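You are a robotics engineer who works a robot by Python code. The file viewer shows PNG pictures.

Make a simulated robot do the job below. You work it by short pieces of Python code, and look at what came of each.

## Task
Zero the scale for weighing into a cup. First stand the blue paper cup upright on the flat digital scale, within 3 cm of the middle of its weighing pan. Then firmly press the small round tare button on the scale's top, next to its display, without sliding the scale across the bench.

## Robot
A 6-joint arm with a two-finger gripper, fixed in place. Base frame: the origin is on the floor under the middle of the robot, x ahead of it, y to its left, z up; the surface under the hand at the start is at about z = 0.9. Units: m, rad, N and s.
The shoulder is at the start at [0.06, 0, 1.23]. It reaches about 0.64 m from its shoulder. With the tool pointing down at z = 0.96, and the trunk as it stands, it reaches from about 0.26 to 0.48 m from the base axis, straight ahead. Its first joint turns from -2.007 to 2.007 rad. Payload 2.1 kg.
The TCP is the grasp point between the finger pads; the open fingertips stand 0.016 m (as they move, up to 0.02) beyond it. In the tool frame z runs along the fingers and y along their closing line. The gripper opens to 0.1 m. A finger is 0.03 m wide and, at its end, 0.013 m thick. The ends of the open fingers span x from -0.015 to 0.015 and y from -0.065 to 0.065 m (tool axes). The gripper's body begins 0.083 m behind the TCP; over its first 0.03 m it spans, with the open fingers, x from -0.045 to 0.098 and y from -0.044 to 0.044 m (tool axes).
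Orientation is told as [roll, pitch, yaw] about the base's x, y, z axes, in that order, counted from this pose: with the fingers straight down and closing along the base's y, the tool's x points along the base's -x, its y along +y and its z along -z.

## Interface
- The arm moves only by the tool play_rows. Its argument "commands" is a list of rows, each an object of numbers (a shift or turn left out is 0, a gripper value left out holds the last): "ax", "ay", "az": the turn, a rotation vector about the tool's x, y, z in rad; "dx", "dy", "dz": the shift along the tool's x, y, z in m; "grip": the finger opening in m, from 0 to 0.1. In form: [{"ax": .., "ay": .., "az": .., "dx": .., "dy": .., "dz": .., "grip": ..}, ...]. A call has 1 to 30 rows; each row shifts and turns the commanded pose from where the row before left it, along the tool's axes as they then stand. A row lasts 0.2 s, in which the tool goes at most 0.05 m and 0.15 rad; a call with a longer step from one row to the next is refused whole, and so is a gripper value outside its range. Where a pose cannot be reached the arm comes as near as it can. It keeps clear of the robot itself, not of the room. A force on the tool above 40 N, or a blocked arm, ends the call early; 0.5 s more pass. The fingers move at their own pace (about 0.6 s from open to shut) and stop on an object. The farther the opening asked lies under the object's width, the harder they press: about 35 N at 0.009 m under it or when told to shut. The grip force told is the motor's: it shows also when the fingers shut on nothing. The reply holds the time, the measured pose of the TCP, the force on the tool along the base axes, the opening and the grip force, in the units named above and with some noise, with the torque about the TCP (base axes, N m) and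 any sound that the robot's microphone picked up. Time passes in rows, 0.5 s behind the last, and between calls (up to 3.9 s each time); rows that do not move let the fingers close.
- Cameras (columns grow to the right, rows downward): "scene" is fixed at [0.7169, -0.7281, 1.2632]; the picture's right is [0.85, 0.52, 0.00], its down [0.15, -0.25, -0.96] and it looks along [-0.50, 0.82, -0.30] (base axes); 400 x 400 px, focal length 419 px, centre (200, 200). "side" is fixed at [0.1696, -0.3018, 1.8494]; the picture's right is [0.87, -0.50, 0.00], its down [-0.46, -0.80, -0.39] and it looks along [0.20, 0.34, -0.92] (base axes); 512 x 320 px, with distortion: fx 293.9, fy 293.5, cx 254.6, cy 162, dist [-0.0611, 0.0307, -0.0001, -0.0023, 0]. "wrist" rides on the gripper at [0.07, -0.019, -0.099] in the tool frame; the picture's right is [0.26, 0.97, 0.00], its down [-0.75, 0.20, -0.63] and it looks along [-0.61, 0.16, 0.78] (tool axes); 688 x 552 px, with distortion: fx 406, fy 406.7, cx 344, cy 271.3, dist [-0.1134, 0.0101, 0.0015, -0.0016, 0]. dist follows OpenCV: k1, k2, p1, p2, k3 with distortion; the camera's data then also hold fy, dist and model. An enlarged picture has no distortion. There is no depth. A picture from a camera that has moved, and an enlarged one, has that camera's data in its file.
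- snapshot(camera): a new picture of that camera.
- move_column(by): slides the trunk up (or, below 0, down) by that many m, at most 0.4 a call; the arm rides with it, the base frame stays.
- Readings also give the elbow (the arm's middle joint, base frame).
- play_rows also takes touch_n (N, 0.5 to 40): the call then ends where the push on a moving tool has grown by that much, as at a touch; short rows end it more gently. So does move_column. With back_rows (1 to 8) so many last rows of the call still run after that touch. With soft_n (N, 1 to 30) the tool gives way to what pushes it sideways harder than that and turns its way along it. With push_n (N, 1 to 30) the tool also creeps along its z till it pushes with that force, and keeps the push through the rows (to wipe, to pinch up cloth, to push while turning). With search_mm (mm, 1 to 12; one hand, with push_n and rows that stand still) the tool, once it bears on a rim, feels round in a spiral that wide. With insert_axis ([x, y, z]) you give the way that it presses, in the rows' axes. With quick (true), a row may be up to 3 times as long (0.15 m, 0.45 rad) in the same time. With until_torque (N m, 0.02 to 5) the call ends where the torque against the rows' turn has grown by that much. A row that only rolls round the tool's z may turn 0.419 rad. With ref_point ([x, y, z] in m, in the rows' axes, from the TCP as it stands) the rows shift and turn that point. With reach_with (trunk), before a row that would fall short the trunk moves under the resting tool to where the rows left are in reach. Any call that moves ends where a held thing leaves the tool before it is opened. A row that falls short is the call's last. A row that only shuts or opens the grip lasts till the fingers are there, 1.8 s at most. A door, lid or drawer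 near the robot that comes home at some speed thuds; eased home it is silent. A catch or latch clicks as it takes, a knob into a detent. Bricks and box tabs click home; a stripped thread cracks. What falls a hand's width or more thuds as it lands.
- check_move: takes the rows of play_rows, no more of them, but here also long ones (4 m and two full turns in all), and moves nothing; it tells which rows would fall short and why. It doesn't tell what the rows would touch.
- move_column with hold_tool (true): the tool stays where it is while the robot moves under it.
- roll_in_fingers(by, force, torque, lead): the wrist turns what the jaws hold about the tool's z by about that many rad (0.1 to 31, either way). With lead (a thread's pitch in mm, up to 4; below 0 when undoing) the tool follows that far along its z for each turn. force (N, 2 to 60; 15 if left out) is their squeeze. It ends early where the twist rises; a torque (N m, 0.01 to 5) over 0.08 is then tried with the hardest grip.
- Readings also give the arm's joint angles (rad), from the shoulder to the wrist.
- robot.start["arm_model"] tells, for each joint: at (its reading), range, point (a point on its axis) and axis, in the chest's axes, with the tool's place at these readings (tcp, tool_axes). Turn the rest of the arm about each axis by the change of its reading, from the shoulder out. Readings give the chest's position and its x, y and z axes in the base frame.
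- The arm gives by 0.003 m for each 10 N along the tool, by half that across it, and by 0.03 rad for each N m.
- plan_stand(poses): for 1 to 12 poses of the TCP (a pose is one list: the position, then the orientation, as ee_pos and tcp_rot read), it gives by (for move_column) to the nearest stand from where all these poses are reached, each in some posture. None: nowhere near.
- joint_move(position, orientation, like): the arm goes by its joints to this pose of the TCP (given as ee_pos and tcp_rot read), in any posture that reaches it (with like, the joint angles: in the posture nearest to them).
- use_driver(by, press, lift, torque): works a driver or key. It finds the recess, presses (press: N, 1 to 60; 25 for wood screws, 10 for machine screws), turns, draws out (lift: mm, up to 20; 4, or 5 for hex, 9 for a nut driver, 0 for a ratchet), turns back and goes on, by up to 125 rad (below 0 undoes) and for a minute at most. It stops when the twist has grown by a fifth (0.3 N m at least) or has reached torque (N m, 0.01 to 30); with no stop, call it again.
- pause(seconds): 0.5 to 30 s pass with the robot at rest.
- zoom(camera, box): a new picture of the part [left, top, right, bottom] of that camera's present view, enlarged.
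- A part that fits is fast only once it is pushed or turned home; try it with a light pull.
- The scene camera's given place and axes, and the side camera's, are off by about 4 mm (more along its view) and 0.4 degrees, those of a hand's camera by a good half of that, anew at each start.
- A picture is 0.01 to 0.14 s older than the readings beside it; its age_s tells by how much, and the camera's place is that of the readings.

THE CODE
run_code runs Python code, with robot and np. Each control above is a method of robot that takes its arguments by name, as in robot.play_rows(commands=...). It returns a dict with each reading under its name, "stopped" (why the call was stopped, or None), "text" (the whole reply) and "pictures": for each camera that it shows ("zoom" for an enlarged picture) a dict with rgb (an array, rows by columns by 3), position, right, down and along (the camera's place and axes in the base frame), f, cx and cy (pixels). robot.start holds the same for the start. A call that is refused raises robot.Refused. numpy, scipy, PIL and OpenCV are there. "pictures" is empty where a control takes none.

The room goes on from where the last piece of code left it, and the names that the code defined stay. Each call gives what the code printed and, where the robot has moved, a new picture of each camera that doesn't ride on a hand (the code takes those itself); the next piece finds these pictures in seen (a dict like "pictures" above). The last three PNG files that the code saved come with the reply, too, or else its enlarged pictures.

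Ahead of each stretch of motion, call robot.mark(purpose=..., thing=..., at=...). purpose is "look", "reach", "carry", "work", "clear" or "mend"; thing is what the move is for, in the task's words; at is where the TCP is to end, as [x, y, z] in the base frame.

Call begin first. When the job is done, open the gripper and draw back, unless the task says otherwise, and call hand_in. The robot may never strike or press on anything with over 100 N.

Request:
begin()

```text
The code runs in /workdir/runs/start0.
t: 0.0
ee_pos: [0.2725, 0.1624, 1.1865]
tcp_rot: [0.004, -0.001, 0.003]
contact_force: [1.1, 0.3, -0.1]
wrist_torque: [0.0, 0.03, 0.04]
opening: 0.1001
finger_force: 0.1
joint angles: [-0.651, 0.171, 0.0, 1.714, 0.0, 1.255, 0.649]
elbow: [0.1123, 0.0407, 1.4399]
trunk travel left (down, up): [-0.865, 0.125]
chest position: [0.0005, -0.0006, 1.2303]
chest axes: [[1.0, 0.0, 0.0], [0.0, 1.0, -0.0002], [0.0, 0.0002, 1.0]]
at 0 s; pictures: scene, side
```

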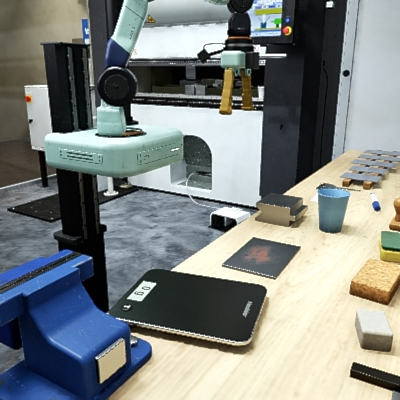

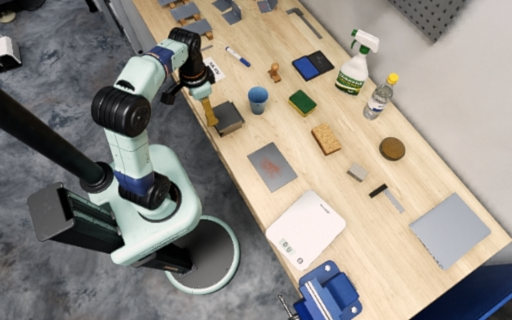

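```python
from PIL import Image
print(robot.start.keys())
print(robot.start['arm_model'])
for k,p in robot.start['pictures'].items():
    print(k,{a:b for a,b in p.items() if a!='rgb'})
z1=robot.zoom(camera='scene',box=[100,240,280,380])
z2=robot.zoom(camera='side',box=[255,180,355,280])
z3=robot.zoom(camera='scene',box=[295,170,375,250])
for z in (z1,z2,z3):
    print({a:b for a,b in z['pictures']['zoom'].items() if a!='rgb'}, z['pictures']['zoom']['rgb'].shape)
```

```text
dict_keys(['stopped', 'text', 't', 'ee_pos', 'tcp_rot', 'contact_force', 'wrist_torque', 'opening', 'finger_force', 'joint angles', 'elbow', 'trunk travel left (down, up)', 'chest position', 'chest axes', 'pictures', 'arm_model'])
{'at': [-0.65188, 0.17104, 0.0, 1.71444, 0.00052, 1.25437, 0.64926], 'range': [[-1.95477, 1.95477], [-0.31416, 2.70526], [0.0, 0.0], [0.03491, 2.56563], [-2.86234, 2.86234], [-2.00713, 2.00713], [-3.00197, 3.00197]], 'point': [[0.06, -0.0002, -0.1], [0.06, -0.0003, 0.0], [0.0689, 0.0065, 0.0646], [0.113, 0.0402, 0.2102], [0.1692, 0.083, 0.2187], [0.2728, 0.1621, 0.1763], [0.2729, 0.1622, 0.1063]], 'axis': [[0.0, 0.0002, -1.0], [-0.6066, 0.795, 0.0002], [0.0, 0.0, 0.0], [-0.6066, 0.795, 0.0002], [0.756, 0.5769, -0.3093], [-0.6065, 0.7951, 0.0006], [0.0012, 0.0017, -1.0]], 'slides': [False, False, False, False, False, False, False], 'tcp': [0.2731, 0.1625, -0.0437], 'tool_axes': [[-1.0, -0.0024, -0.0012], [-0.0024, 1.0, 0.0017], [0.0012, 0.0017, -1.0]]}
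scene {'position': array([ 0.7169, -0.7281,  1.2632]), 'right': array([0.8548, 0.5189, 0.    ]), 'down': array([ 0.1534, -0.2526, -0.9553]), 'along': array([-0.4958,  0.8166, -0.2955]), 'f': 419.0, 'cx': 200.0, 'cy': 200.0, 'age_s': 0.046}
wrist {'position': array([0.2026, 0.1436, 1.2857]), 'right': array([-0.2603,  0.9656,  0.0018]), 'down': array([0.7488, 0.2007, 0.6316]), 'along': array([ 0.6095,  0.1657, -0.7752]), 'f': 406.0, 'cx': 344.0, 'cy': 271.3, 'fy': 406.7, 'dist': array([-0.1134,  0.0101,  0.0015, -0.0016,  0.    ]), 'model': 'radial', 'age_s': 0.026}
side {'position': array([ 0.1696, -0.3018,  1.8494]), 'right': array([ 0.8663, -0.4996,  0.    ]), 'down': array([-0.4597, -0.7972, -0.3913]), 'along': array([ 0.1955,  0.339 , -0.9202]), 'f': 293.9, 'cx': 254.6, 'cy': 162.0, 'fy': 293.5, 'dist': array([-0.0611,  0.0307, -0.0001, -0.0023,  0.    ]), 'model': 'radial', 'age_s': 0.04}
{'position': array([ 0.7169, -0.7281,  1.2632]), 'right': array([0.8548, 0.5189, 0.    ]), 'down': array([ 0.1534, -0.2526, -0.9553]), 'along': array([-0.4958,  0.8166, -0.2955]), 'f': 931.1, 'cx': 222.2, 'cy': -44.4, 'age_s': 0.046} (400, 400, 3)
{'position': array([ 0.1696, -0.3018,  1.8494]), 'right': array([ 0.8663, -0.4996,  0.    ]), 'down': array([-0.4597, -0.7972, -0.3913]), 'along': array([ 0.1955,  0.339 , -0.9202]), 'f': 920.7, 'cx': 94.9, 'cy': -56.6, 'age_s': 0.04} (320, 512, 3)
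{'position': array([ 0.7169, -0.7281,  1.2632]), 'right': array([0.8548, 0.5189, 0.    ]), 'down': array([ 0.1534, -0.2526, -0.9553]), 'along': array([-0.4958,  0.8166, -0.2955]), 'f': 2095.0, 'cx': -475.0, 'cy': 150.0, 'age_s': 0.046} (400, 400, 3)
at 0 s; pictures: 002_zoom.png, 003_zoom.png, 004_zoom.png
```

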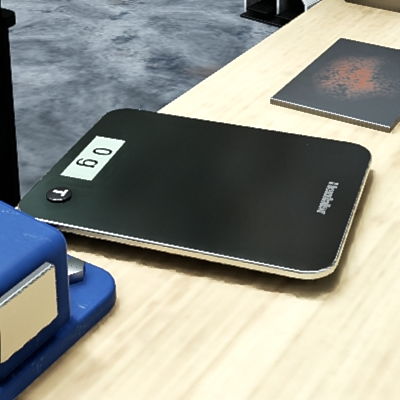

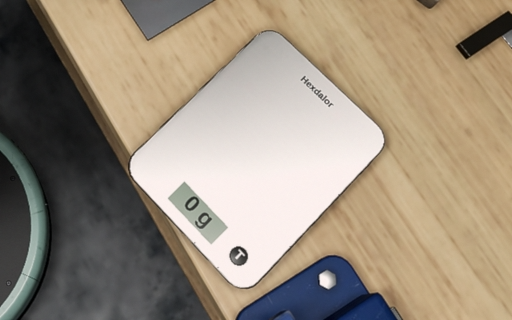

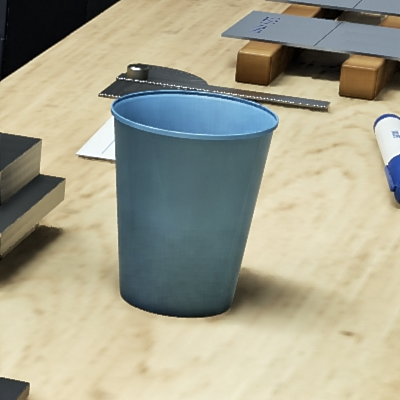

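```python
z4=robot.zoom(camera='side',box=[228,75,288,125])
w0=robot.snapshot(camera='wrist')
Image.fromarray(w0['pictures']['wrist']['rgb']).save('w0.png')
Image.fromarray(z4['pictures']['zoom']['rgb']).resize((1024,640),Image.LANCZOS).save('z4.png')
z5=robot.zoom(camera='side',box=[160,40,400,300])
Image.fromarray(z5['pictures']['zoom']['rgb']).resize((1024,640),Image.LANCZOS).save('z5.png')
for z in (z4,z5):
    print({a:b for a,b in z['pictures']['zoom'].items() if a!='rgb'}, z['pictures']['zoom']['rgb'].shape)
```

```text
{'position': array([ 0.1696, -0.3018,  1.8494]), 'right': array([ 0.8663, -0.4996,  0.    ]), 'down': array([-0.4597, -0.7972, -0.3913]), 'along': array([ 0.1955,  0.339 , -0.9202]), 'f': 1858.2, 'cx': 233.8, 'cy': 554.1, 'age_s': 0.04} (320, 512, 3)
{'position': array([ 0.1696, -0.3018,  1.8494]), 'right': array([ 0.8663, -0.4996,  0.    ]), 'down': array([-0.4597, -0.7972, -0.3913]), 'along': array([ 0.1955,  0.339 , -0.9202]), 'f': 352.6, 'cx': 223.7, 'cy': 149.9, 'age_s': 0.04} (320, 512, 3)
at 0 s; pictures: w0.png, z4.png, z5.png
```

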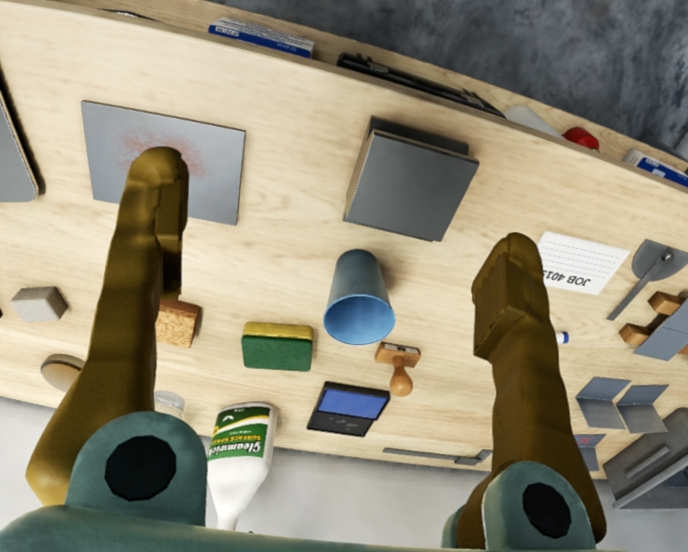

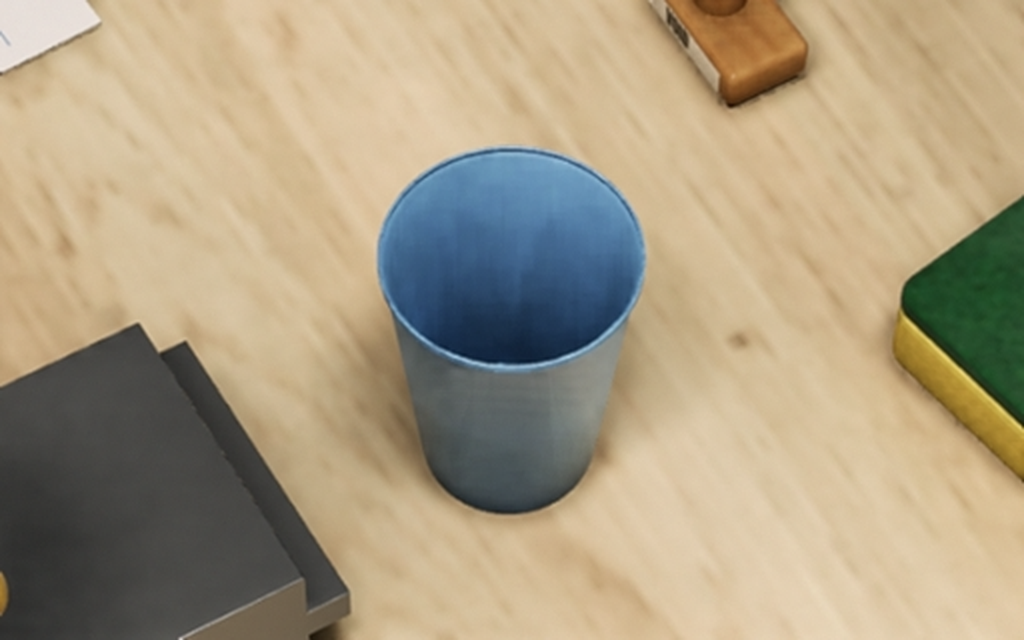

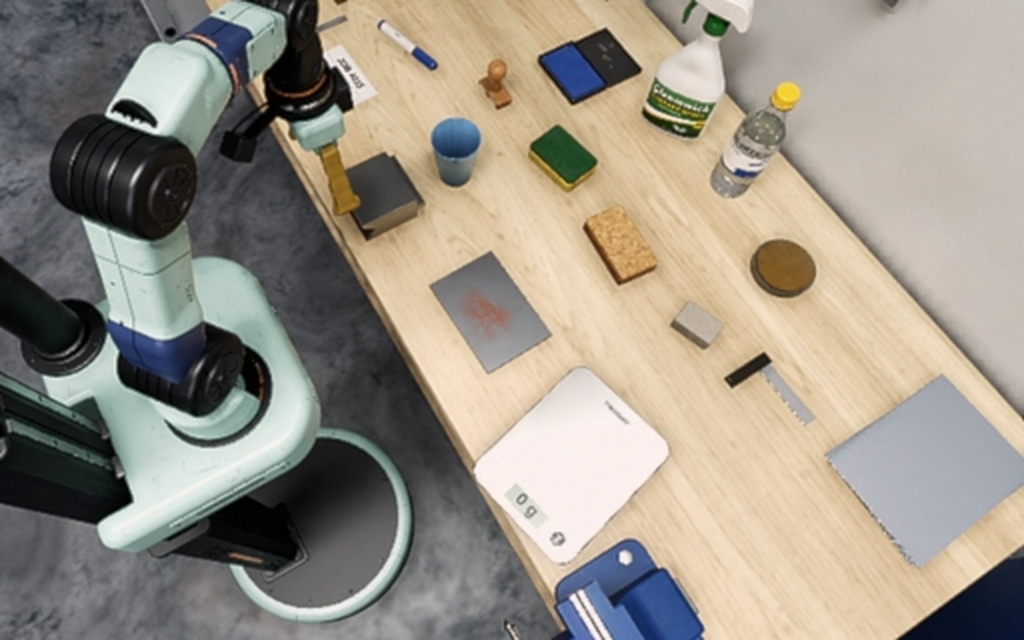

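```python
import cv2
from scipy.spatial.transform import Rotation as Rot
from scipy.optimize import least_squares
def P(z):
    d=z['pictures']; return d[list(d.keys())[0]]
def ray(p,u,v):
    if 'dist' in p and p.get('dist') is not None:
        K=np.array([[p['f'],0,p['cx']],[0,p.get('fy',p['f']),p['cy']],[0,0,1]])
        x,y=cv2.undistortPointsIter(np.array([[[u,v]]],float),K,np.array(p['dist'],float),None,None,(3,100,1e-10))[0,0]
    else:
        x,y=(u-p['cx'])/p['f'],(v-p['cy'])/p['f']
    d=p['along']+x*p['right']+y*p['down']
    return np.array(p['position']),d/np.linalg.norm(d)
def onz(p,u,v,z):
    o,d=ray(p,u,v); return o+d*(z-o[2])/d[2]
def tri(*rs):
    A=np.zeros((3,3));b=np.zeros(3)
    for o,d in rs:
        M=np.eye(3)-np.outer(d,d);A+=M;b+=M@o
    x=np.linalg.solve(A,b)
    return x,[float(np.linalg.norm(np.cross(x-o,d))) for o,d in rs]
def proj(p,X):
    X=np.atleast_2d(X)-p['position']
    x=X@p['right']/(X@p['along']);y=X@p['down']/(X@p['along'])
    if p.get('dist') is not None:
        k1,k2,p1,p2,k3=p['dist'];r2=x*x+y*y;k=1+k1*r2+k2*r2**2+k3*r2**3
        x,y=x*k+2*p1*x*y+p2*(r2+2*x*x),y*k+p1*(r2+2*y*y)+2*p2*x*y
    return np.stack([p['cx']+p['f']*x,p['cy']+p.get('fy',p['f'])*y],1)
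np.set_printoptions(precision=4,suppress=True)
print('button',tri(ray(P(z1),59,194),ray(P(z2),239,256)))
print('rim',tri(ray(P(z3),194.5,113),ray(P(z4),256,129.5),ray(P(w0),359,319)))
print('rim',tri(ray(P(z3),194.5,113),ray(P(z4),256,129.5)))
print('plate corner', tri(ray(P(z1),271,101),ray(P(z2),148,39),ray(P(w0),82,100)))
z6=robot.zoom(camera='scene',box=[100,265,170,335])
z7=robot.zoom(camera='side',box=[262,186,352,276])
z8=robot.zoom(camera='side',box=[270,228,326,272])
for n,z in (('z6',z6),('z7',z7),('z8',z8)):
    im=Image.fromarray(P(z)['rgb']); im.resize((im.width*2,im.height*2),Image.LANCZOS).save(n+'.png')
```

```text
button (array([ 0.3269, -0.308 ,  0.9176]), [0.003459466917728016, 0.003459466917727873])
rim (array([0.4944, 0.2369, 0.9883]), [0.003087302245937092, 0.004329679894511629, 0.002120722397626665])
rim (array([0.4945, 0.2333, 0.9898]), [0.003272702410495742, 0.003272702410495758])
plate corner (array([ 0.3667, -0.0741,  0.8991]), [0.0031083005750168155, 0.003037373052373853, 0.001084512134348201])
at 0 s; pictures: z6.png, z7.png, z8.png
```

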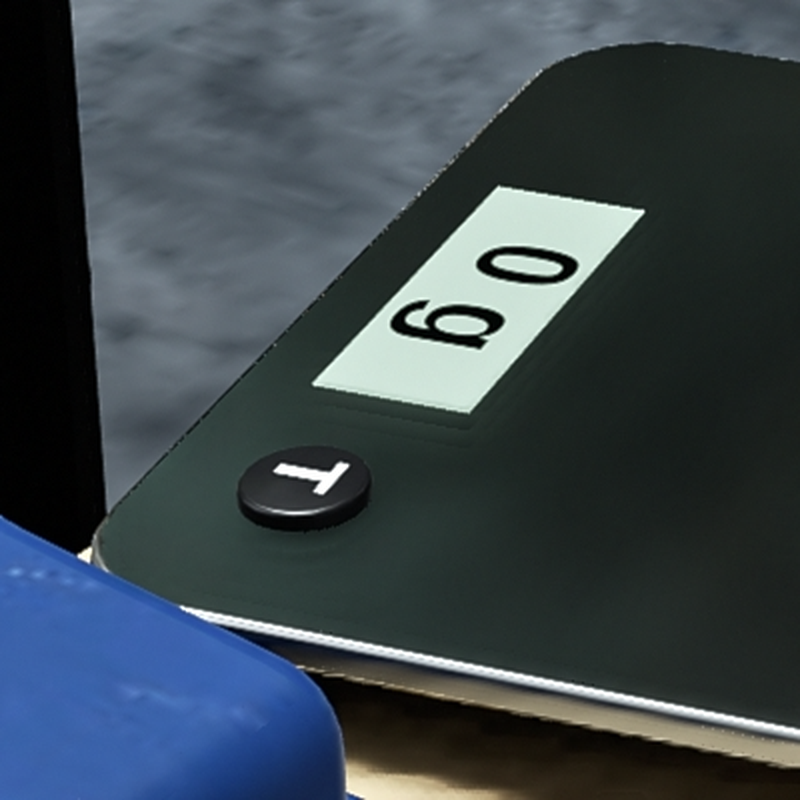

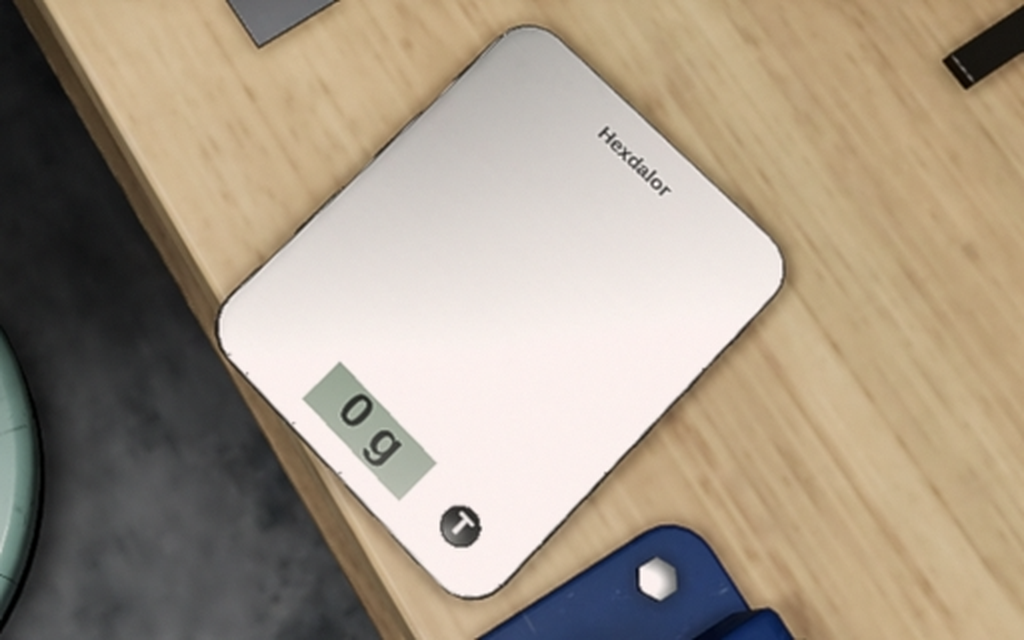

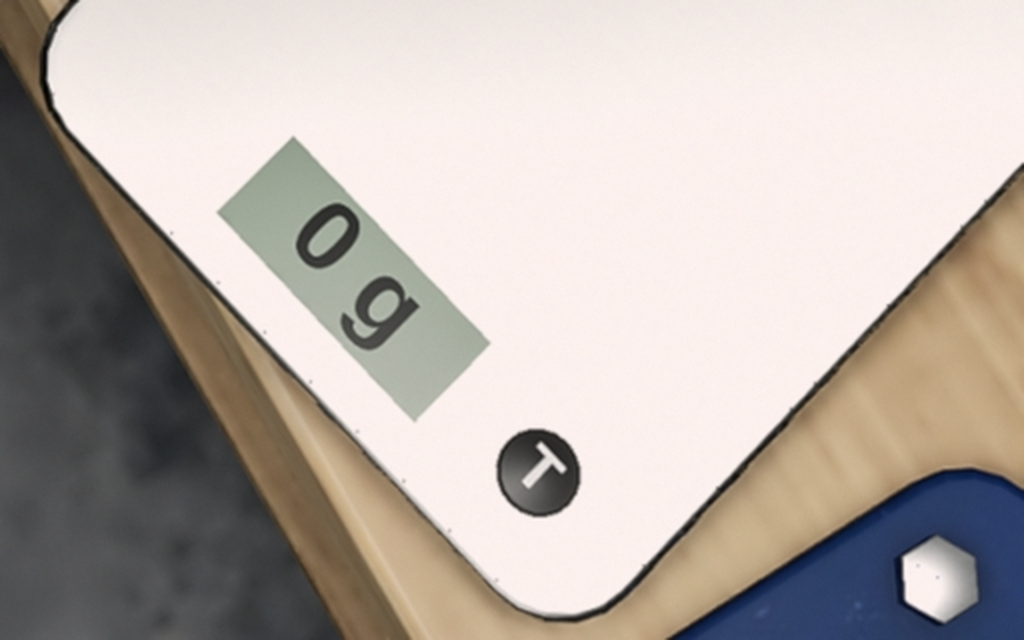

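```python
def r2(z,u,v): return ray(P(z),u/2,v/2)
for a,b in [((498,186),(217,212)),((645,210),(294,136)),((471,413),(491,343)),((312,385),(415,422)),((304,481),(539,472))]:
    print(tri(r2(z6,*a),r2(z8,*b)))
zs=0.917
E={'L':[(232,294),(504,38)],'F':[(549,34),(776,241)],'R':[(779,293),(497,590)],'N':[(446,590),(223,352)]}
Ls={k:[onz(P(z7),u/2,v/2,zs)[:2] for u,v in e] for k,e in E.items()}
def isect(a,b):
    t=np.linalg.solve(np.array([a[1]-a[0],b[0]-b[1]]).T,b[0]-a[0]);return a[0]+t[0]*(a[1]-a[0])
C=np.array([isect(Ls[a],Ls[b]) for a,b in ('NL','LF','FR','RN')])
print(C,C.mean(0),[np.linalg.norm(C[i]-C[i-1]) for i in range(4)])
print('button dia',np.linalg.norm(onz(P(z8),497/2,472/2,.919)-onz(P(z8),581/2,472/2,.919)))
# cup
for z,pts,h in ((z4,[(378/2,259/2),(647/2,259/2),(512/2,146/2),(512/2,372/2)],0.988),(z4,[(426/2,455/2),(594/2,455/2),(510/2,514/2)],0.899),(z3,[(111,107),(278,122)],0.988),(z3,[(120,292),(235,300),(182,317)],0.899)):
    print(np.array([onz(P(z),u,v,h) for u,v in pts]))
print(np.array([onz(P(w0),u,v,.988) for u,v in [(323,318),(395,321),(359,294),(359,345)]]))
z9=robot.zoom(camera='wrist',box=[290,235,430,355])
z10=robot.zoom(camera='side',box=[250,230,394,320])
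z11=robot.zoom(camera='scene',box=[0,220,180,400])
for n,z in (('z9',z9),('z10',z10),('z11',z11)):
    im=Image.fromarray(P(z)['rgb']); im.resize((im.width*2,im.height*2),Image.LANCZOS).save(n+'.png')
```

```text
(array([ 0.2958, -0.2277,  0.9163]), [0.0033836870084255843, 0.0033836870084256628])
(array([ 0.3191, -0.2223,  0.9163]), [0.0034990446943564276, 0.0034990446943564575])
(array([ 0.3328, -0.2804,  0.9158]), [0.003639148513823608, 0.003639148513823605])
(array([ 0.3095, -0.286 ,  0.916 ]), [0.0033730208983757497, 0.0033730208983757137])
(array([ 0.3267, -0.3077,  0.9176]), [0.0034848148792880128, 0.003484814879287996])
[[ 0.2697 -0.1799]
 [ 0.4804 -0.1328]
 [ 0.5215 -0.2946]
 [ 0.3081 -0.3432]] [ 0.3949 -0.2376] [np.float64(0.16782380550284964), np.float64(0.21596041791488133), np.float64(0.16692706042534353), np.float64(0.2188890539788119)]
button dia 0.017844939318049466
[[0.4596 0.2511 0.988 ]
 [0.5246 0.2136 0.988 ]
 [0.5113 0.2656 0.988 ]
 [0.4731 0.2001 0.988 ]]
[[0.4672 0.2393 0.899 ]
 [0.5109 0.214  0.899 ]
 [0.4786 0.2088 0.899 ]]
[[0.4577 0.2364 0.988 ]
 [0.5314 0.2516 0.988 ]]
[[0.4716 0.2291 0.899 ]
 [0.5216 0.2471 0.899 ]
 [0.5057 0.2119 0.899 ]]
[[0.503  0.2024 0.988 ]
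 [0.4879 0.2768 0.988 ]
 [0.4608 0.2291 0.988 ]
 [0.5344 0.2509 0.988 ]]
at 0 s; pictures: z9.png, z10.png, z11.png
```

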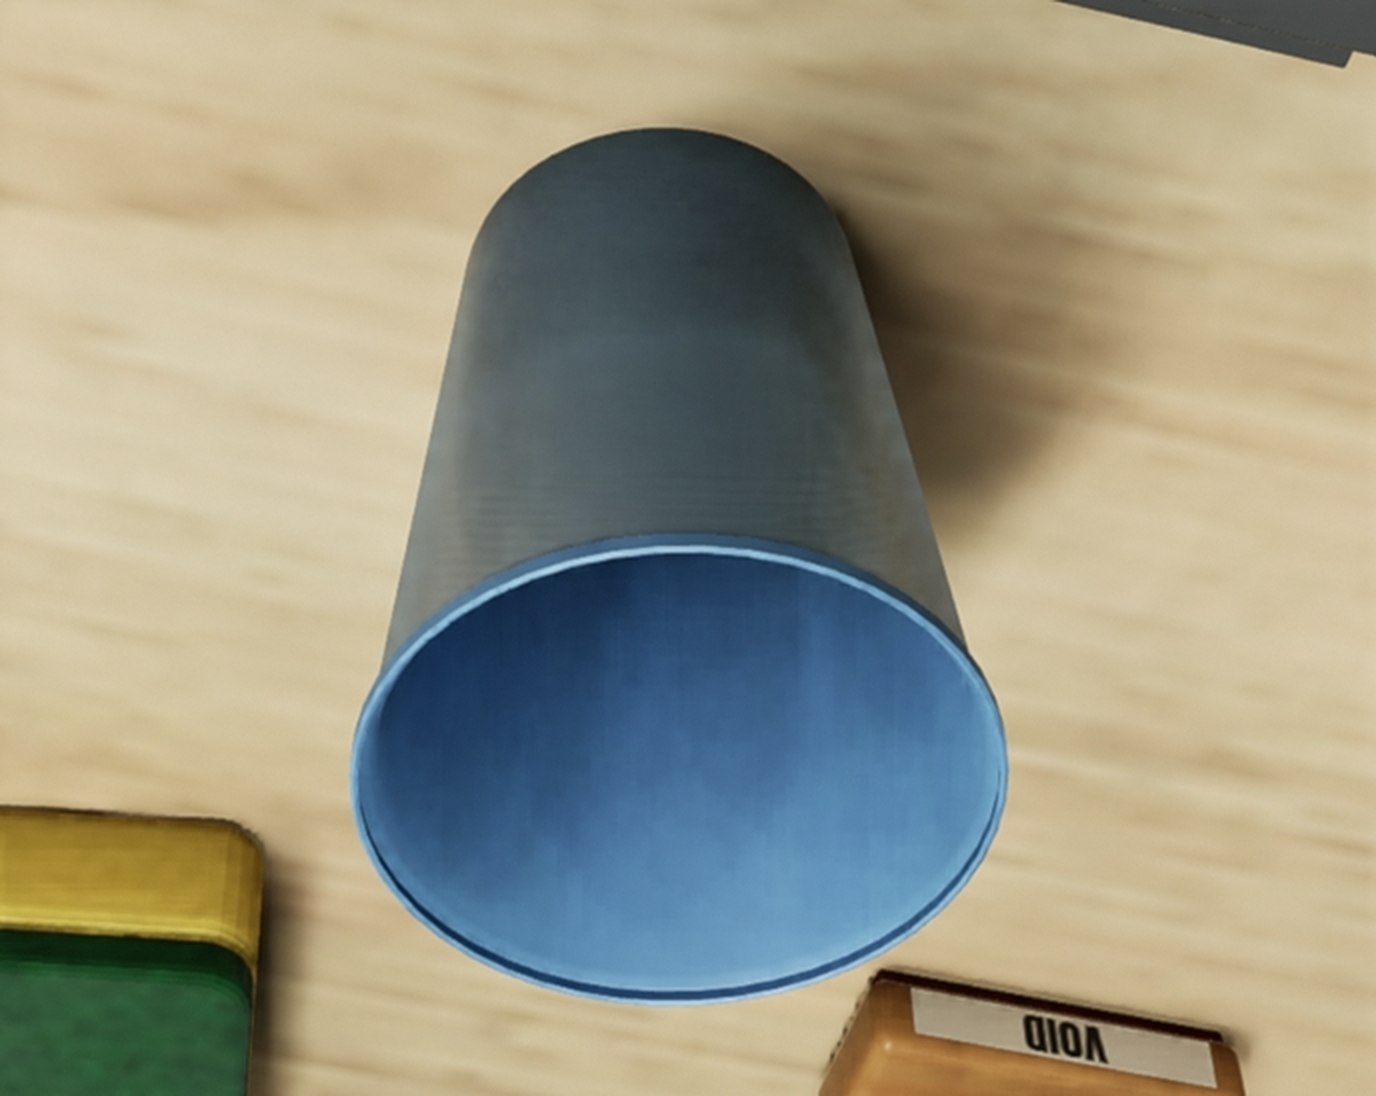

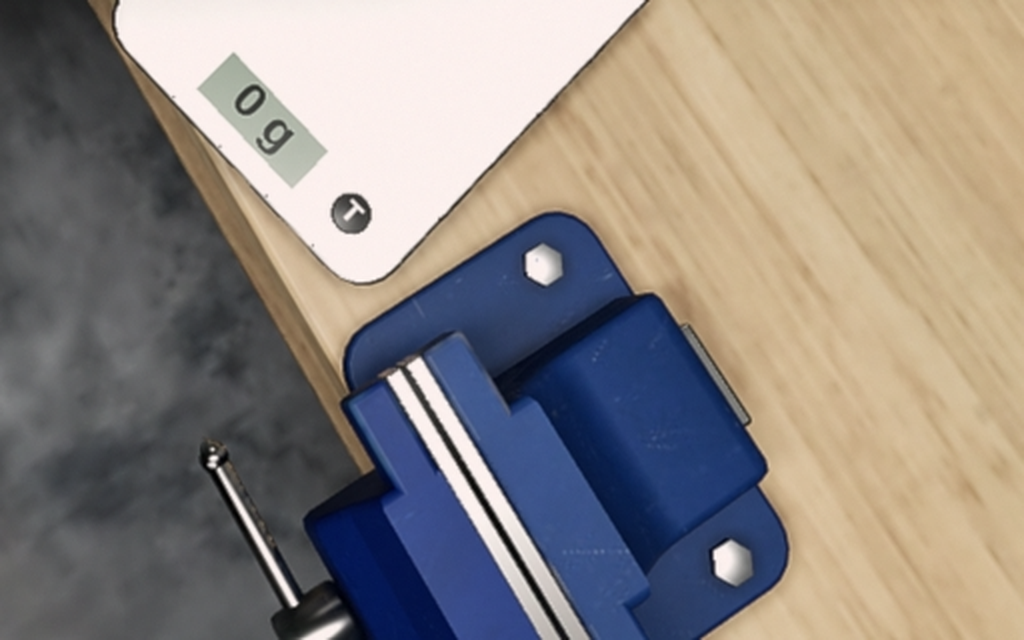

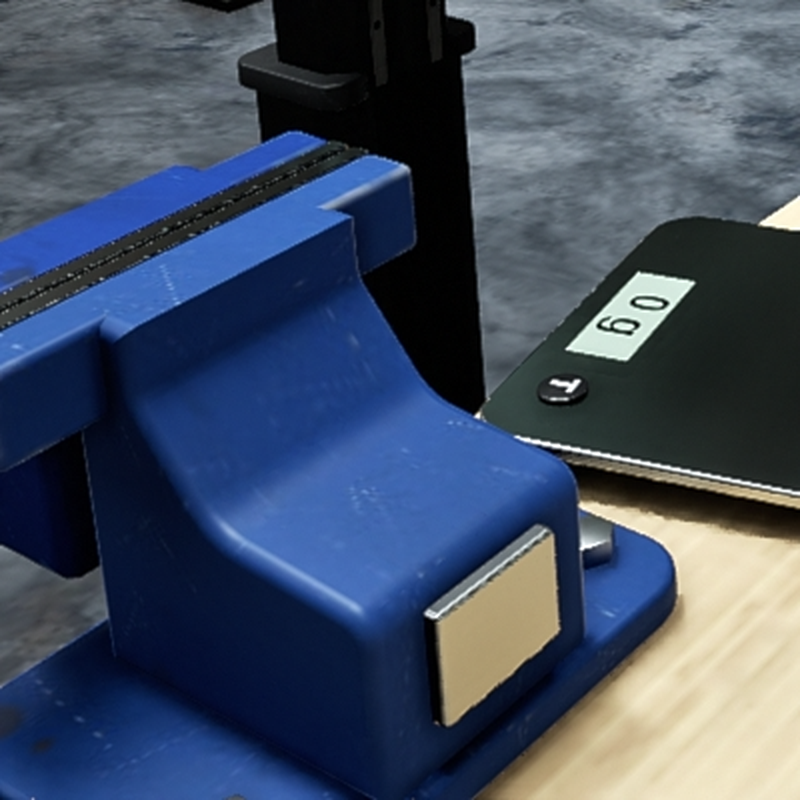

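```python
print('vice',tri(r2(z10,462,332),r2(z11,410,166)),tri(r2(z10,343,400),r2(z11,292,131)))
print('block',tri(r2(z4,138,323),ray(P(w0),441,241)),tri(r2(z4,303,578),ray(P(w0),344,220)))
rimw=[(350,775),(1009,765),(680,1005),(690,535),(400,905),(900,945),(520,980),(400,645),(965,645)]
def fitc(pts):
    pts=np.array(pts)[:,:2]
    s=least_squares(lambda q:np.linalg.norm(pts-q[:2],axis=1)-q[2],[*pts.mean(0),.04]);return s.x,np.abs(s.fun).max()
for h in (.986,.988,.990,.992): print(h,fitc([onz(P(z9),u/2,v/2,h) for u,v in rimw]))
R0=np.diag([-1.,1,-1])
def Rm(rpy): return Rot.from_euler('xyz',rpy).as_matrix()@R0
def rpy_of(R): return Rot.from_matrix(R@R0).as_euler('xyz')
def mkrows(p0,Ra,poses,grips=None):
    rows=[];p=np.array(p0,float);R=Ra
    for i,(q,Q) in enumerate(poses):
        d=R.T@(q-p);a=Rot.from_matrix(R.T@Q).as_rotvec()
        r=dict(dx=float(d[0]),dy=float(d[1]),dz=float(d[2]),ax=float(a[0]),ay=float(a[1]),az=float(a[2]))
        if grips is not None and grips[i] is not None: r['grip']=float(grips[i])
        rows.append(r);p=q;R=Q
    return rows
from math import comb
def bez(ctrl,s):
    n=len(ctrl)-1;return sum(comb(n,k)*s**k*(1-s)**(n-k)*np.array(c,float) for k,c in enumerate(ctrl))
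def path(ctrl,rctrl,n):
    out=[]
    for i in range(1,n+1):
        t=i/n;s=t*t*(3-2*t)
        out.append((bez(ctrl,s),Rm(bez(rctrl,s))))
    return out
cup=np.array([0.495,0.238])
rg=np.array([0,-0.50,0.50]); zg=Rm(rg)[:,2]
pg=np.array([*cup,0.978]); pre=pg-0.075*zg
p0=np.array(robot.start['ee_pos']);r0=np.array(robot.start['tcp_rot'])
pp=path([p0,pre-0.07*zg,pre],[r0,rg,rg],14)
rows=mkrows(p0,Rm(r0),pp)
print(pre,max(np.linalg.norm([r['dx'],r['dy'],r['dz']]) for r in rows),max(np.linalg.norm([r['ax'],r['ay'],r['az']]) for r in rows))
print(robot.check_move(commands=mkrows(p0,Rm(r0),pp+[(pg,Rm(rg)),(pg+[0,0,.06],Rm(rg)),(np.array([.405,-.235,1.04]),Rm([0,-.5,-.6])),(np.array([.405,-.235,.995]),Rm([0,-.5,-.6])),(np.array([.37,-.22,1.07]),Rm([0,-.5,-.6])),(np.array([.327,-.308,1.0]),Rm([0,0,-.8])),(np.array([.327,-.308,.93]),Rm([0,0,-.8]))]))['text'])
```

```text
vice (array([ 0.3222, -0.3643,  1.0222]), [0.003479928172834249, 0.003479928172834223]) (array([ 0.2689, -0.362 ,  1.0208]), [0.002853531144251559, 0.002853531144251593])
block (array([0.4058, 0.301 , 0.9404]), [0.003644800734657723, 0.003644800734657592]) (array([0.4049, 0.1976, 0.945 ]), [0.002962615286486498, 0.002962615286486543])
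0.986 (array([0.5   , 0.2411, 0.039 ]), np.float64(0.0005975409430066386))
0.988 (array([0.498 , 0.2405, 0.0387]), np.float64(0.0005935533492714487))
0.99 (array([0.496 , 0.2398, 0.0385]), np.float64(0.0005895657555064077))
0.992 (array([0.494 , 0.2392, 0.0382]), np.float64(0.0005855781618497521))
[0.4634 0.2208 1.0438] 0.02898388444656866 0.09913531020722734
every row is in reach
at 0 s; pictures: scene, side
```

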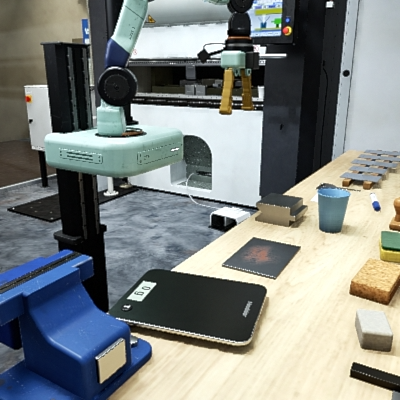

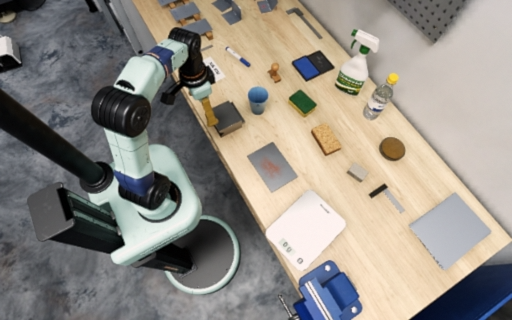

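```python
robot.mark(purpose='reach',thing='blue paper cup',at=pg.tolist())
r=robot.play_rows(commands=rows)
print(r['text'])
cmd=pp[-1]
w1=robot.snapshot(camera='wrist')
im=Image.fromarray(P(w1)['rgb']); im.resize((im.width*2,im.height*2),Image.LANCZOS).save('w1.png')
```

```text
t: 3.1
ee_pos: [0.4634, 0.2225, 1.0446]
tcp_rot: [-0.007, -0.498, 0.498]
contact_force: [-0.6, 0.1, -0.1]
wrist_torque: [0.0, 0.02, 0.03]
opening: 0.1001
finger_force: 0.0
joint angles: [-0.506, 0.864, 0.0, 1.438, -0.031, 0.34, 0.037]
elbow: [0.2215, 0.0891, 1.3498]
joints allow a turn about the tool's z of: [2.967, -2.967]
trunk travel left (down, up): [-0.865, 0.125]
chest position: [0.0006, -0.0006, 1.2303]
chest axes: [[1.0, 0.0, -0.0001], [0.0, 1.0, -0.0003], [0.0001, 0.0003, 1.0]]
at 3 s; pictures: scene, side, w1.png
```

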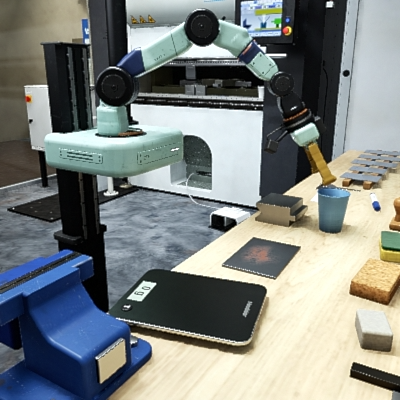

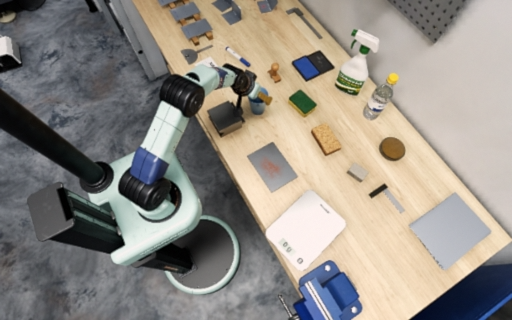

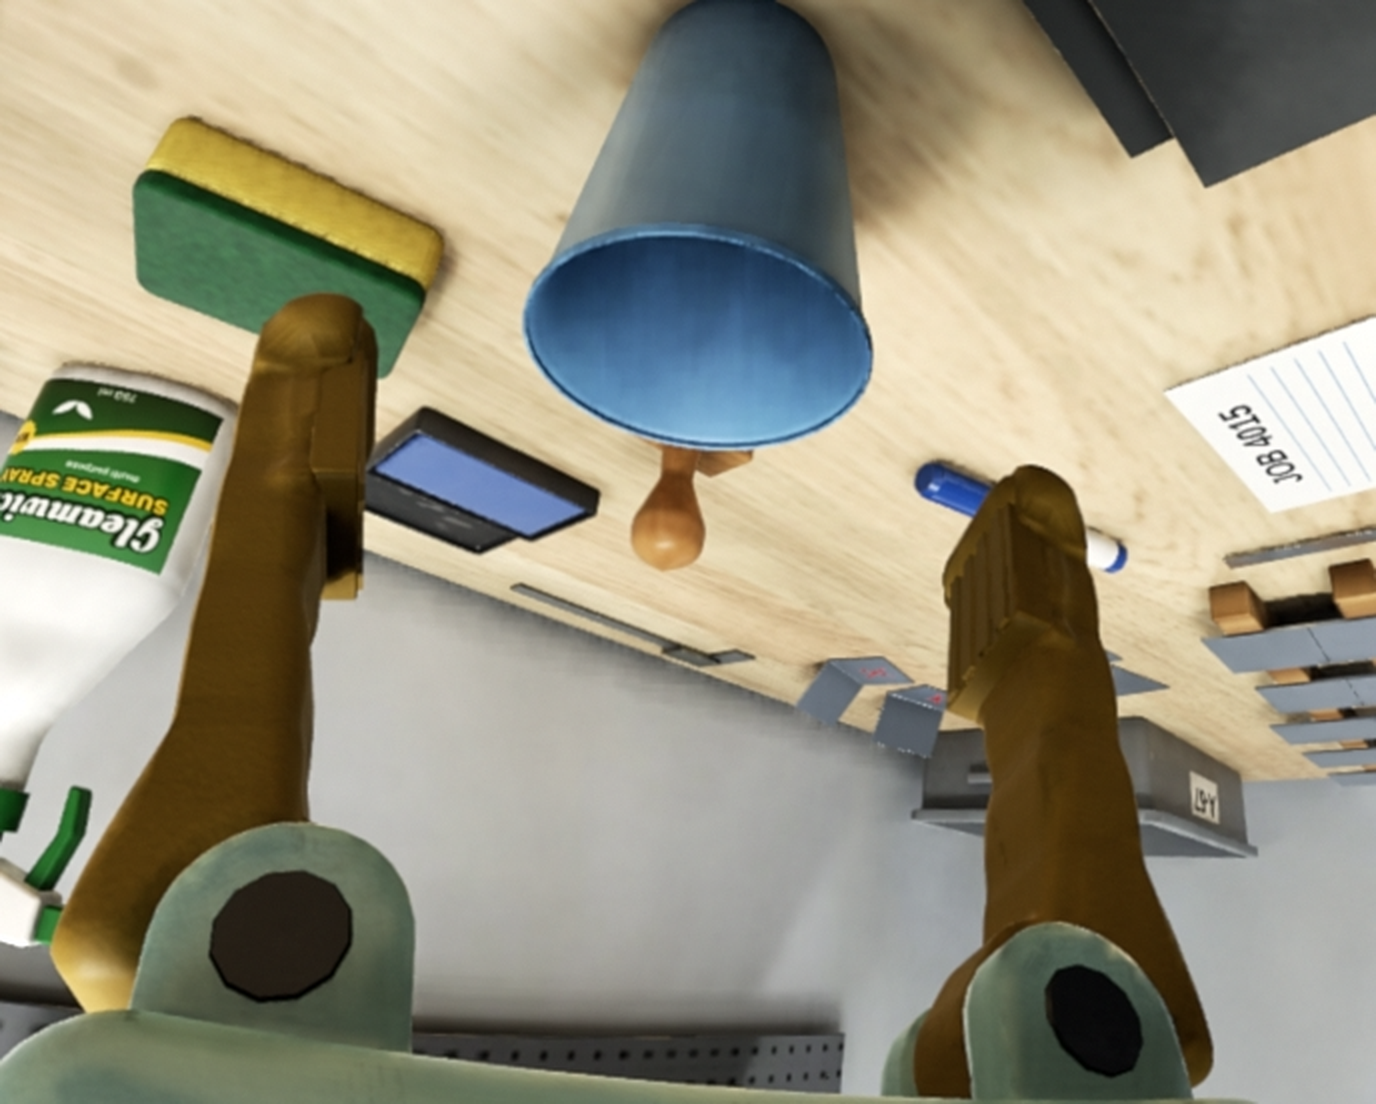

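```python
z12=robot.zoom(camera='wrist',box=[250,85,450,245])
z13=robot.zoom(camera='wrist',box=[420,215,620,375])
z14=robot.zoom(camera='scene',box=[255,105,385,235])
for n,z in (('z12',z12),('z13',z13),('z14',z14)):
    im=Image.fromarray(P(z)['rgb']); im.resize((im.width*2,im.height*2),Image.LANCZOS).save(n+'.png')
Rt=Rm(r['tcp_rot']);pt=np.array(r['ee_pos'])
def intool(p,u,v,x):
    o,d=ray(p,u,v);o=Rt.T@(o-pt);d=Rt.T@d;return o+d*(x-o[0])/d[0]
for nm,u,v,x in [('R pad front near',1010,507,.012),('R pad back near',1016,615,.015),('R pad back far',950,708,-.015),('R front far',945,580,-.013),('R tip',1030,466,0.005),('L back near',362,472,.015),('L back far',360,598,-.015),('L front near',358,340,.012),('L tip',330,294,.005),('L pivot',281,935,.02),('R pivot',1093,1020,.02)]:
    print(nm,intool(P(w1),u/2,v/2,x))
```

```text
R pad front near [0.012  0.0481 0.0017]
R pad back near [ 0.015   0.0368 -0.0285]
R pad back far [-0.015   0.046  -0.0173]
R front far [-0.013   0.052   0.0127]
R tip [0.005  0.0668 0.0309]
L back near [ 0.015  -0.0416 -0.0273]
L back far [-0.015  -0.0447 -0.0171]
L front near [ 0.012  -0.0527  0.0061]
L tip [ 0.005  -0.0659  0.0322]
L pivot [ 0.02   -0.0312 -0.0785]
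R pivot [ 0.02    0.0238 -0.0786]
at 3 s; pictures: z12.png, z13.png, z14.png
```

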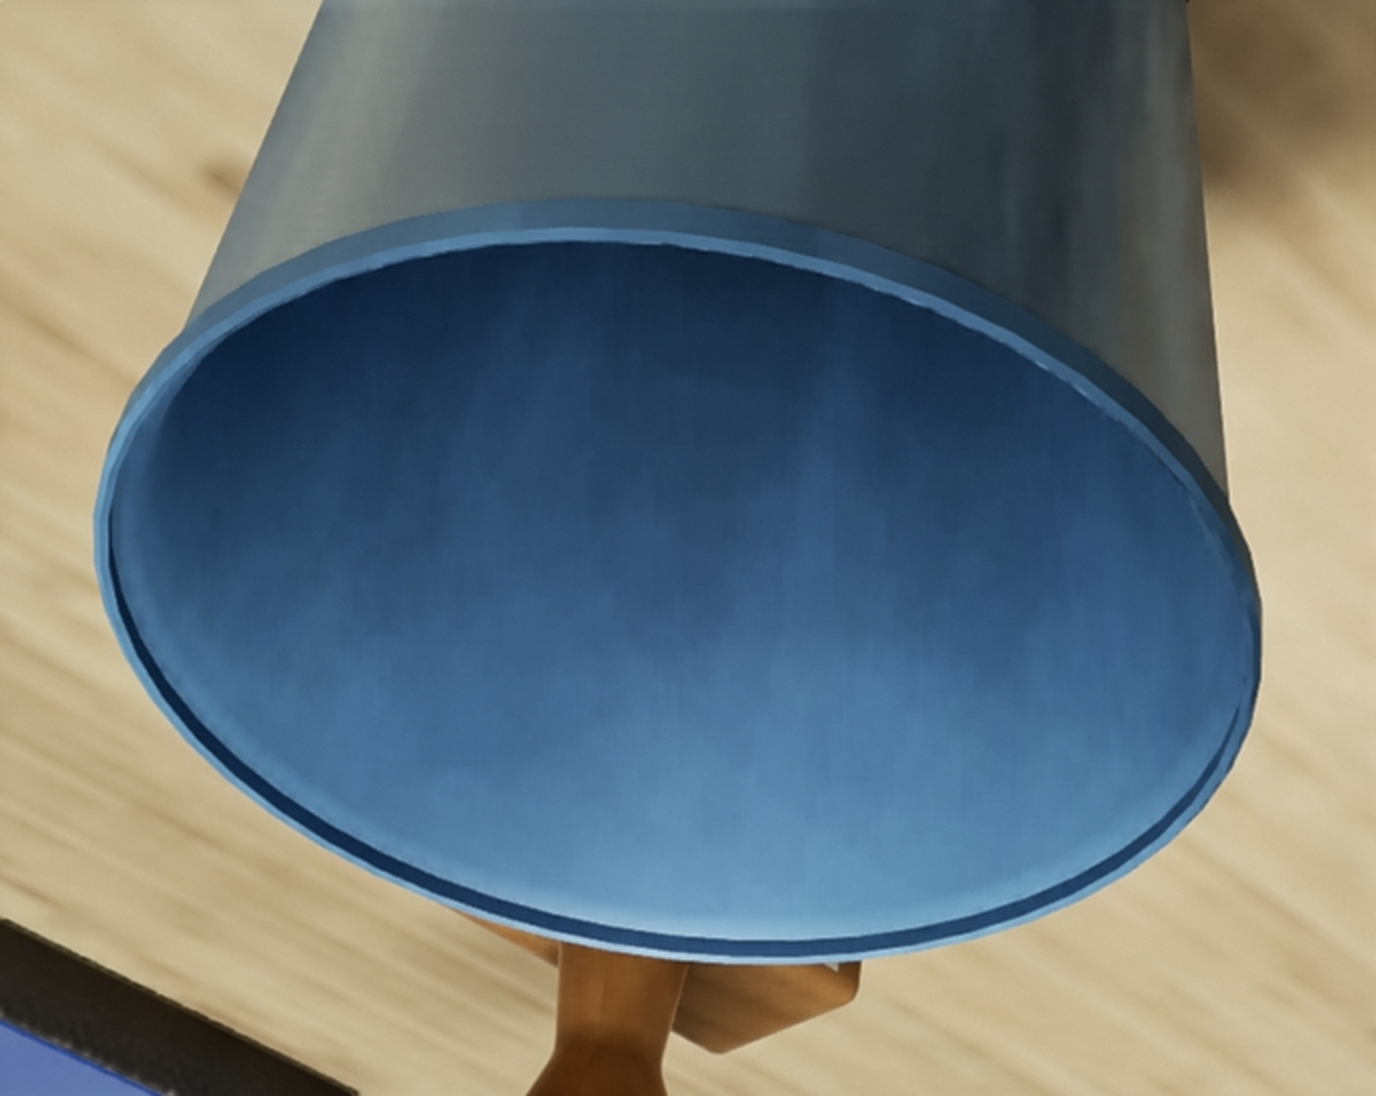

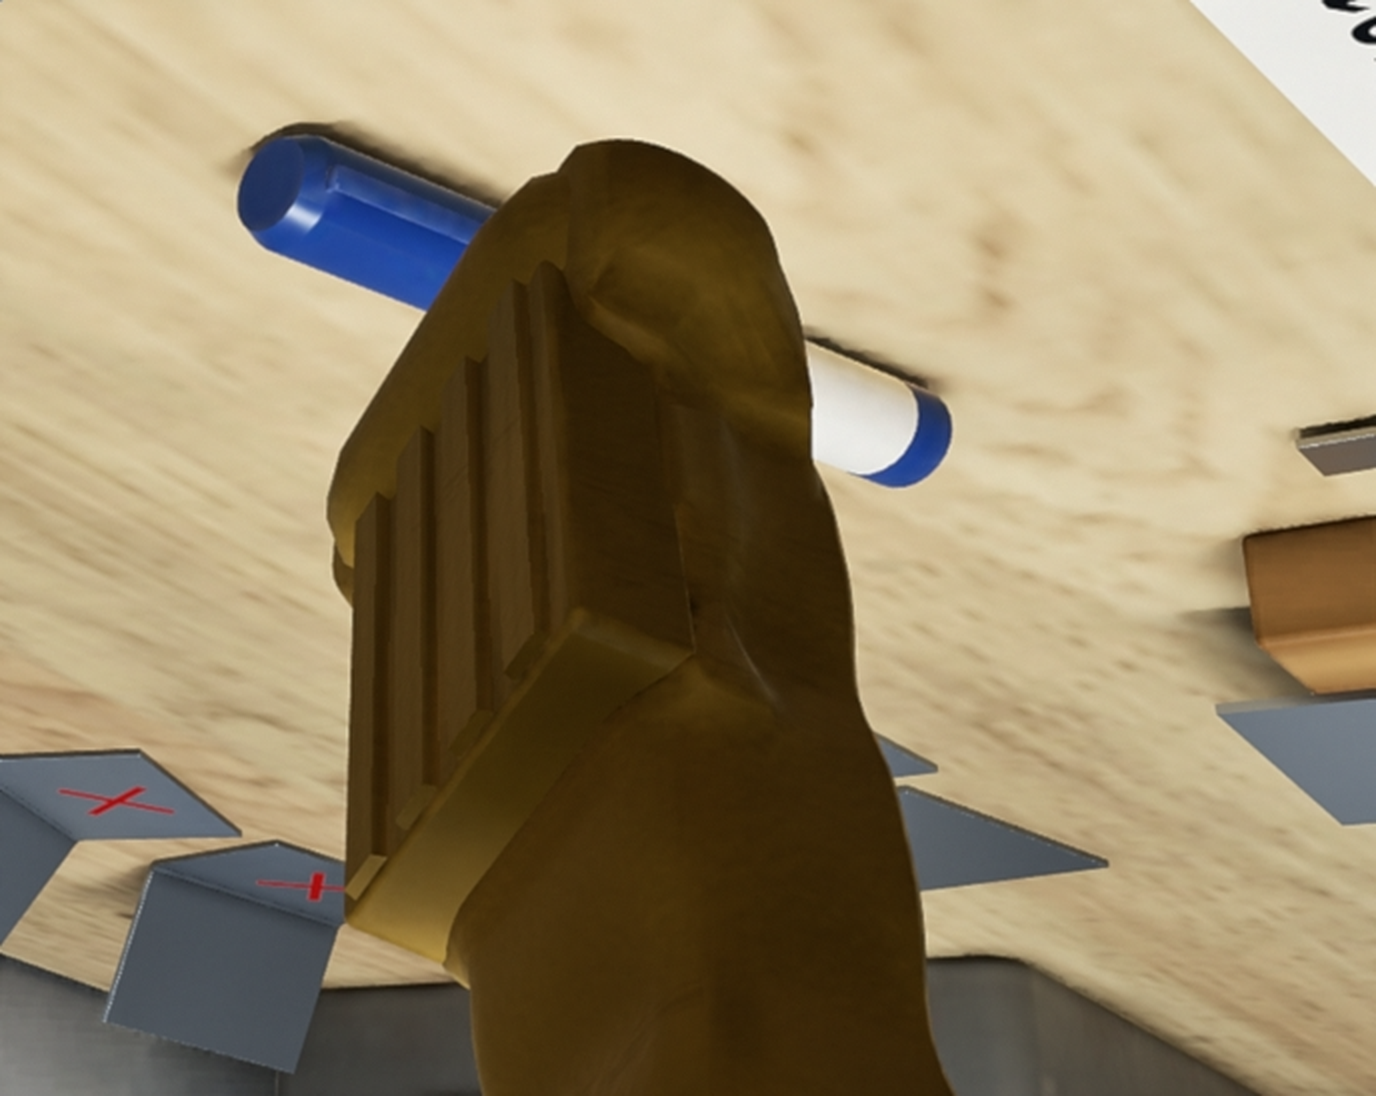

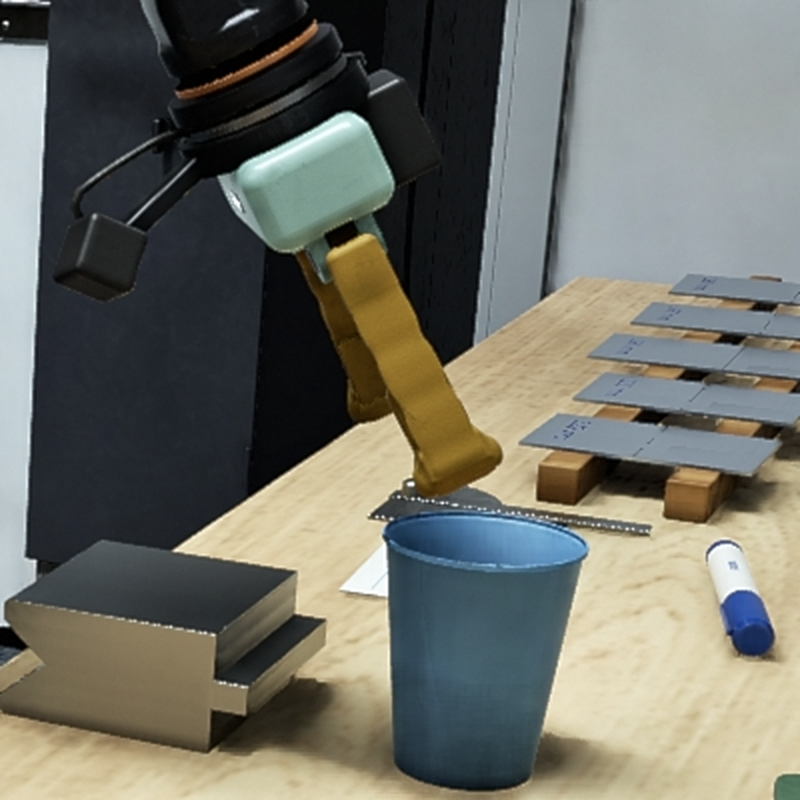

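```python
rim2=[(93,545),(1260,660),(780,965),(300,835),(1100,885),(560,228),(900,272),(300,275),(1150,440),(160,705)]
rim1=[(351,785),(1008,780),(680,1005),(690,545),(400,905),(900,945),(520,980),(500,583),(880,590)]
for h in (.986,.988,.990,.992,.994): print(h,fitc([onz(P(z9),u/2,v/2,h) for u,v in rim1]),fitc([onz(P(z12),u/2,v/2,h) for u,v in rim2]))
print('block corner',tri(ray(P(w0),441,241),ray(P(w1),1205/2,187/2)))
print('card corner',tri(ray(P(w0),598,294),ray(P(w1),1272/2,512/2)))
print('stamp knob',tri(ray(P(w0),401,385),ray(P(w1),668/2,533/2)))
print('tcp in z14',proj(P(z14),[pt,pt+Rt@[0,-.06,.014],pt+Rt@[0,.06,.014]])*2)
```

```text
0.986 (array([0.5006, 0.2413, 0.0385]), np.float64(0.00029772561222781574)) (array([0.5009, 0.2463, 0.0405]), np.float64(0.000682294943773365))
0.988 (array([0.4986, 0.2407, 0.0383]), np.float64(0.00029573878798450776)) (array([0.4986, 0.2446, 0.0398]), np.float64(0.0006700893096596786))
0.99 (array([0.4966, 0.24  , 0.038 ]), np.float64(0.00029375196374164386)) (array([0.4964, 0.2429, 0.039 ]), np.float64(0.0006578836756192599))
0.992 (array([0.4946, 0.2394, 0.0378]), np.float64(0.0002917651394646961)) (array([0.4942, 0.2413, 0.0383]), np.float64(0.0006456780415640961))
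0.994 (array([0.4926, 0.2387, 0.0375]), np.float64(0.000289778315279314)) (array([0.492 , 0.2396, 0.0376]), np.float64(0.0006334724075665737))
block corner (array([0.4022, 0.2996, 0.9514]), [0.00022648938050831658, 0.00022648938050814495])
card corner (array([0.4506, 0.563 , 0.9056]), [0.0001334814191011777, 0.00013348141910131484])
stamp knob (array([0.6245, 0.3377, 0.9638]), [0.0008083767912351706, 0.0008083767912351379])
tcp in z14 [[399.4628 397.3697]
 [453.4585 468.8678]
 [380.361  394.649 ]]
at 3 s; pictures: none, as the robot has not moved
```

```python
pg=np.array([0.496,0.2395,0.981])
robot.mark(purpose='reach',thing='blue paper cup',at=pg.tolist())
pp=path([cmd[0],pg],[rg,rg],7)
rows=mkrows(*cmd,pp)+[dict(grip=0.088),dict(grip=0.081),dict(grip=0.075),dict(),dict(),dict()]
for q in rows[-3:]: q['dz']=0.0
r=robot.play_rows(commands=rows)
print(r['text'])
cmd=pp[-1]
def sv(z,n):
    im=Image.fromarray(P(z)['rgb']); im.resize((im.width*2,im.height*2),Image.LANCZOS).save(n+'.png'); return z
w2=sv(robot.snapshot(camera='wrist'),'w2')
z15=sv(robot.zoom(camera='scene',box=[270,135,380,245]),'z15')
```

```text
t: 6.9
ee_pos: [0.4973, 0.2403, 0.9815]
tcp_rot: [-0.007, -0.498, 0.508]
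contact_force: [-0.2, 0.1, 0.1]
mean force: [-0.05, -0.06, 0.23]
wrist_torque: [-0.03, 0.02, -0.02]
opening: 0.0752
finger_force: 0.3
joint angles: [-0.504, 1.232, 0.0, 0.998, -0.016, 0.414, 0.014]
elbow: [0.2477, 0.104, 1.2746]
joints allow a turn about the tool's z of: [2.967, -2.967]
trunk travel left (down, up): [-0.865, 0.125]
chest position: [0.0005, -0.0006, 1.2303]
chest axes: [[1.0, 0.0, 0.0], [0.0, 1.0, -0.0003], [0.0, 0.0003, 1.0]]
at 7 s; pictures: scene, side, w2.png, z15.png
```

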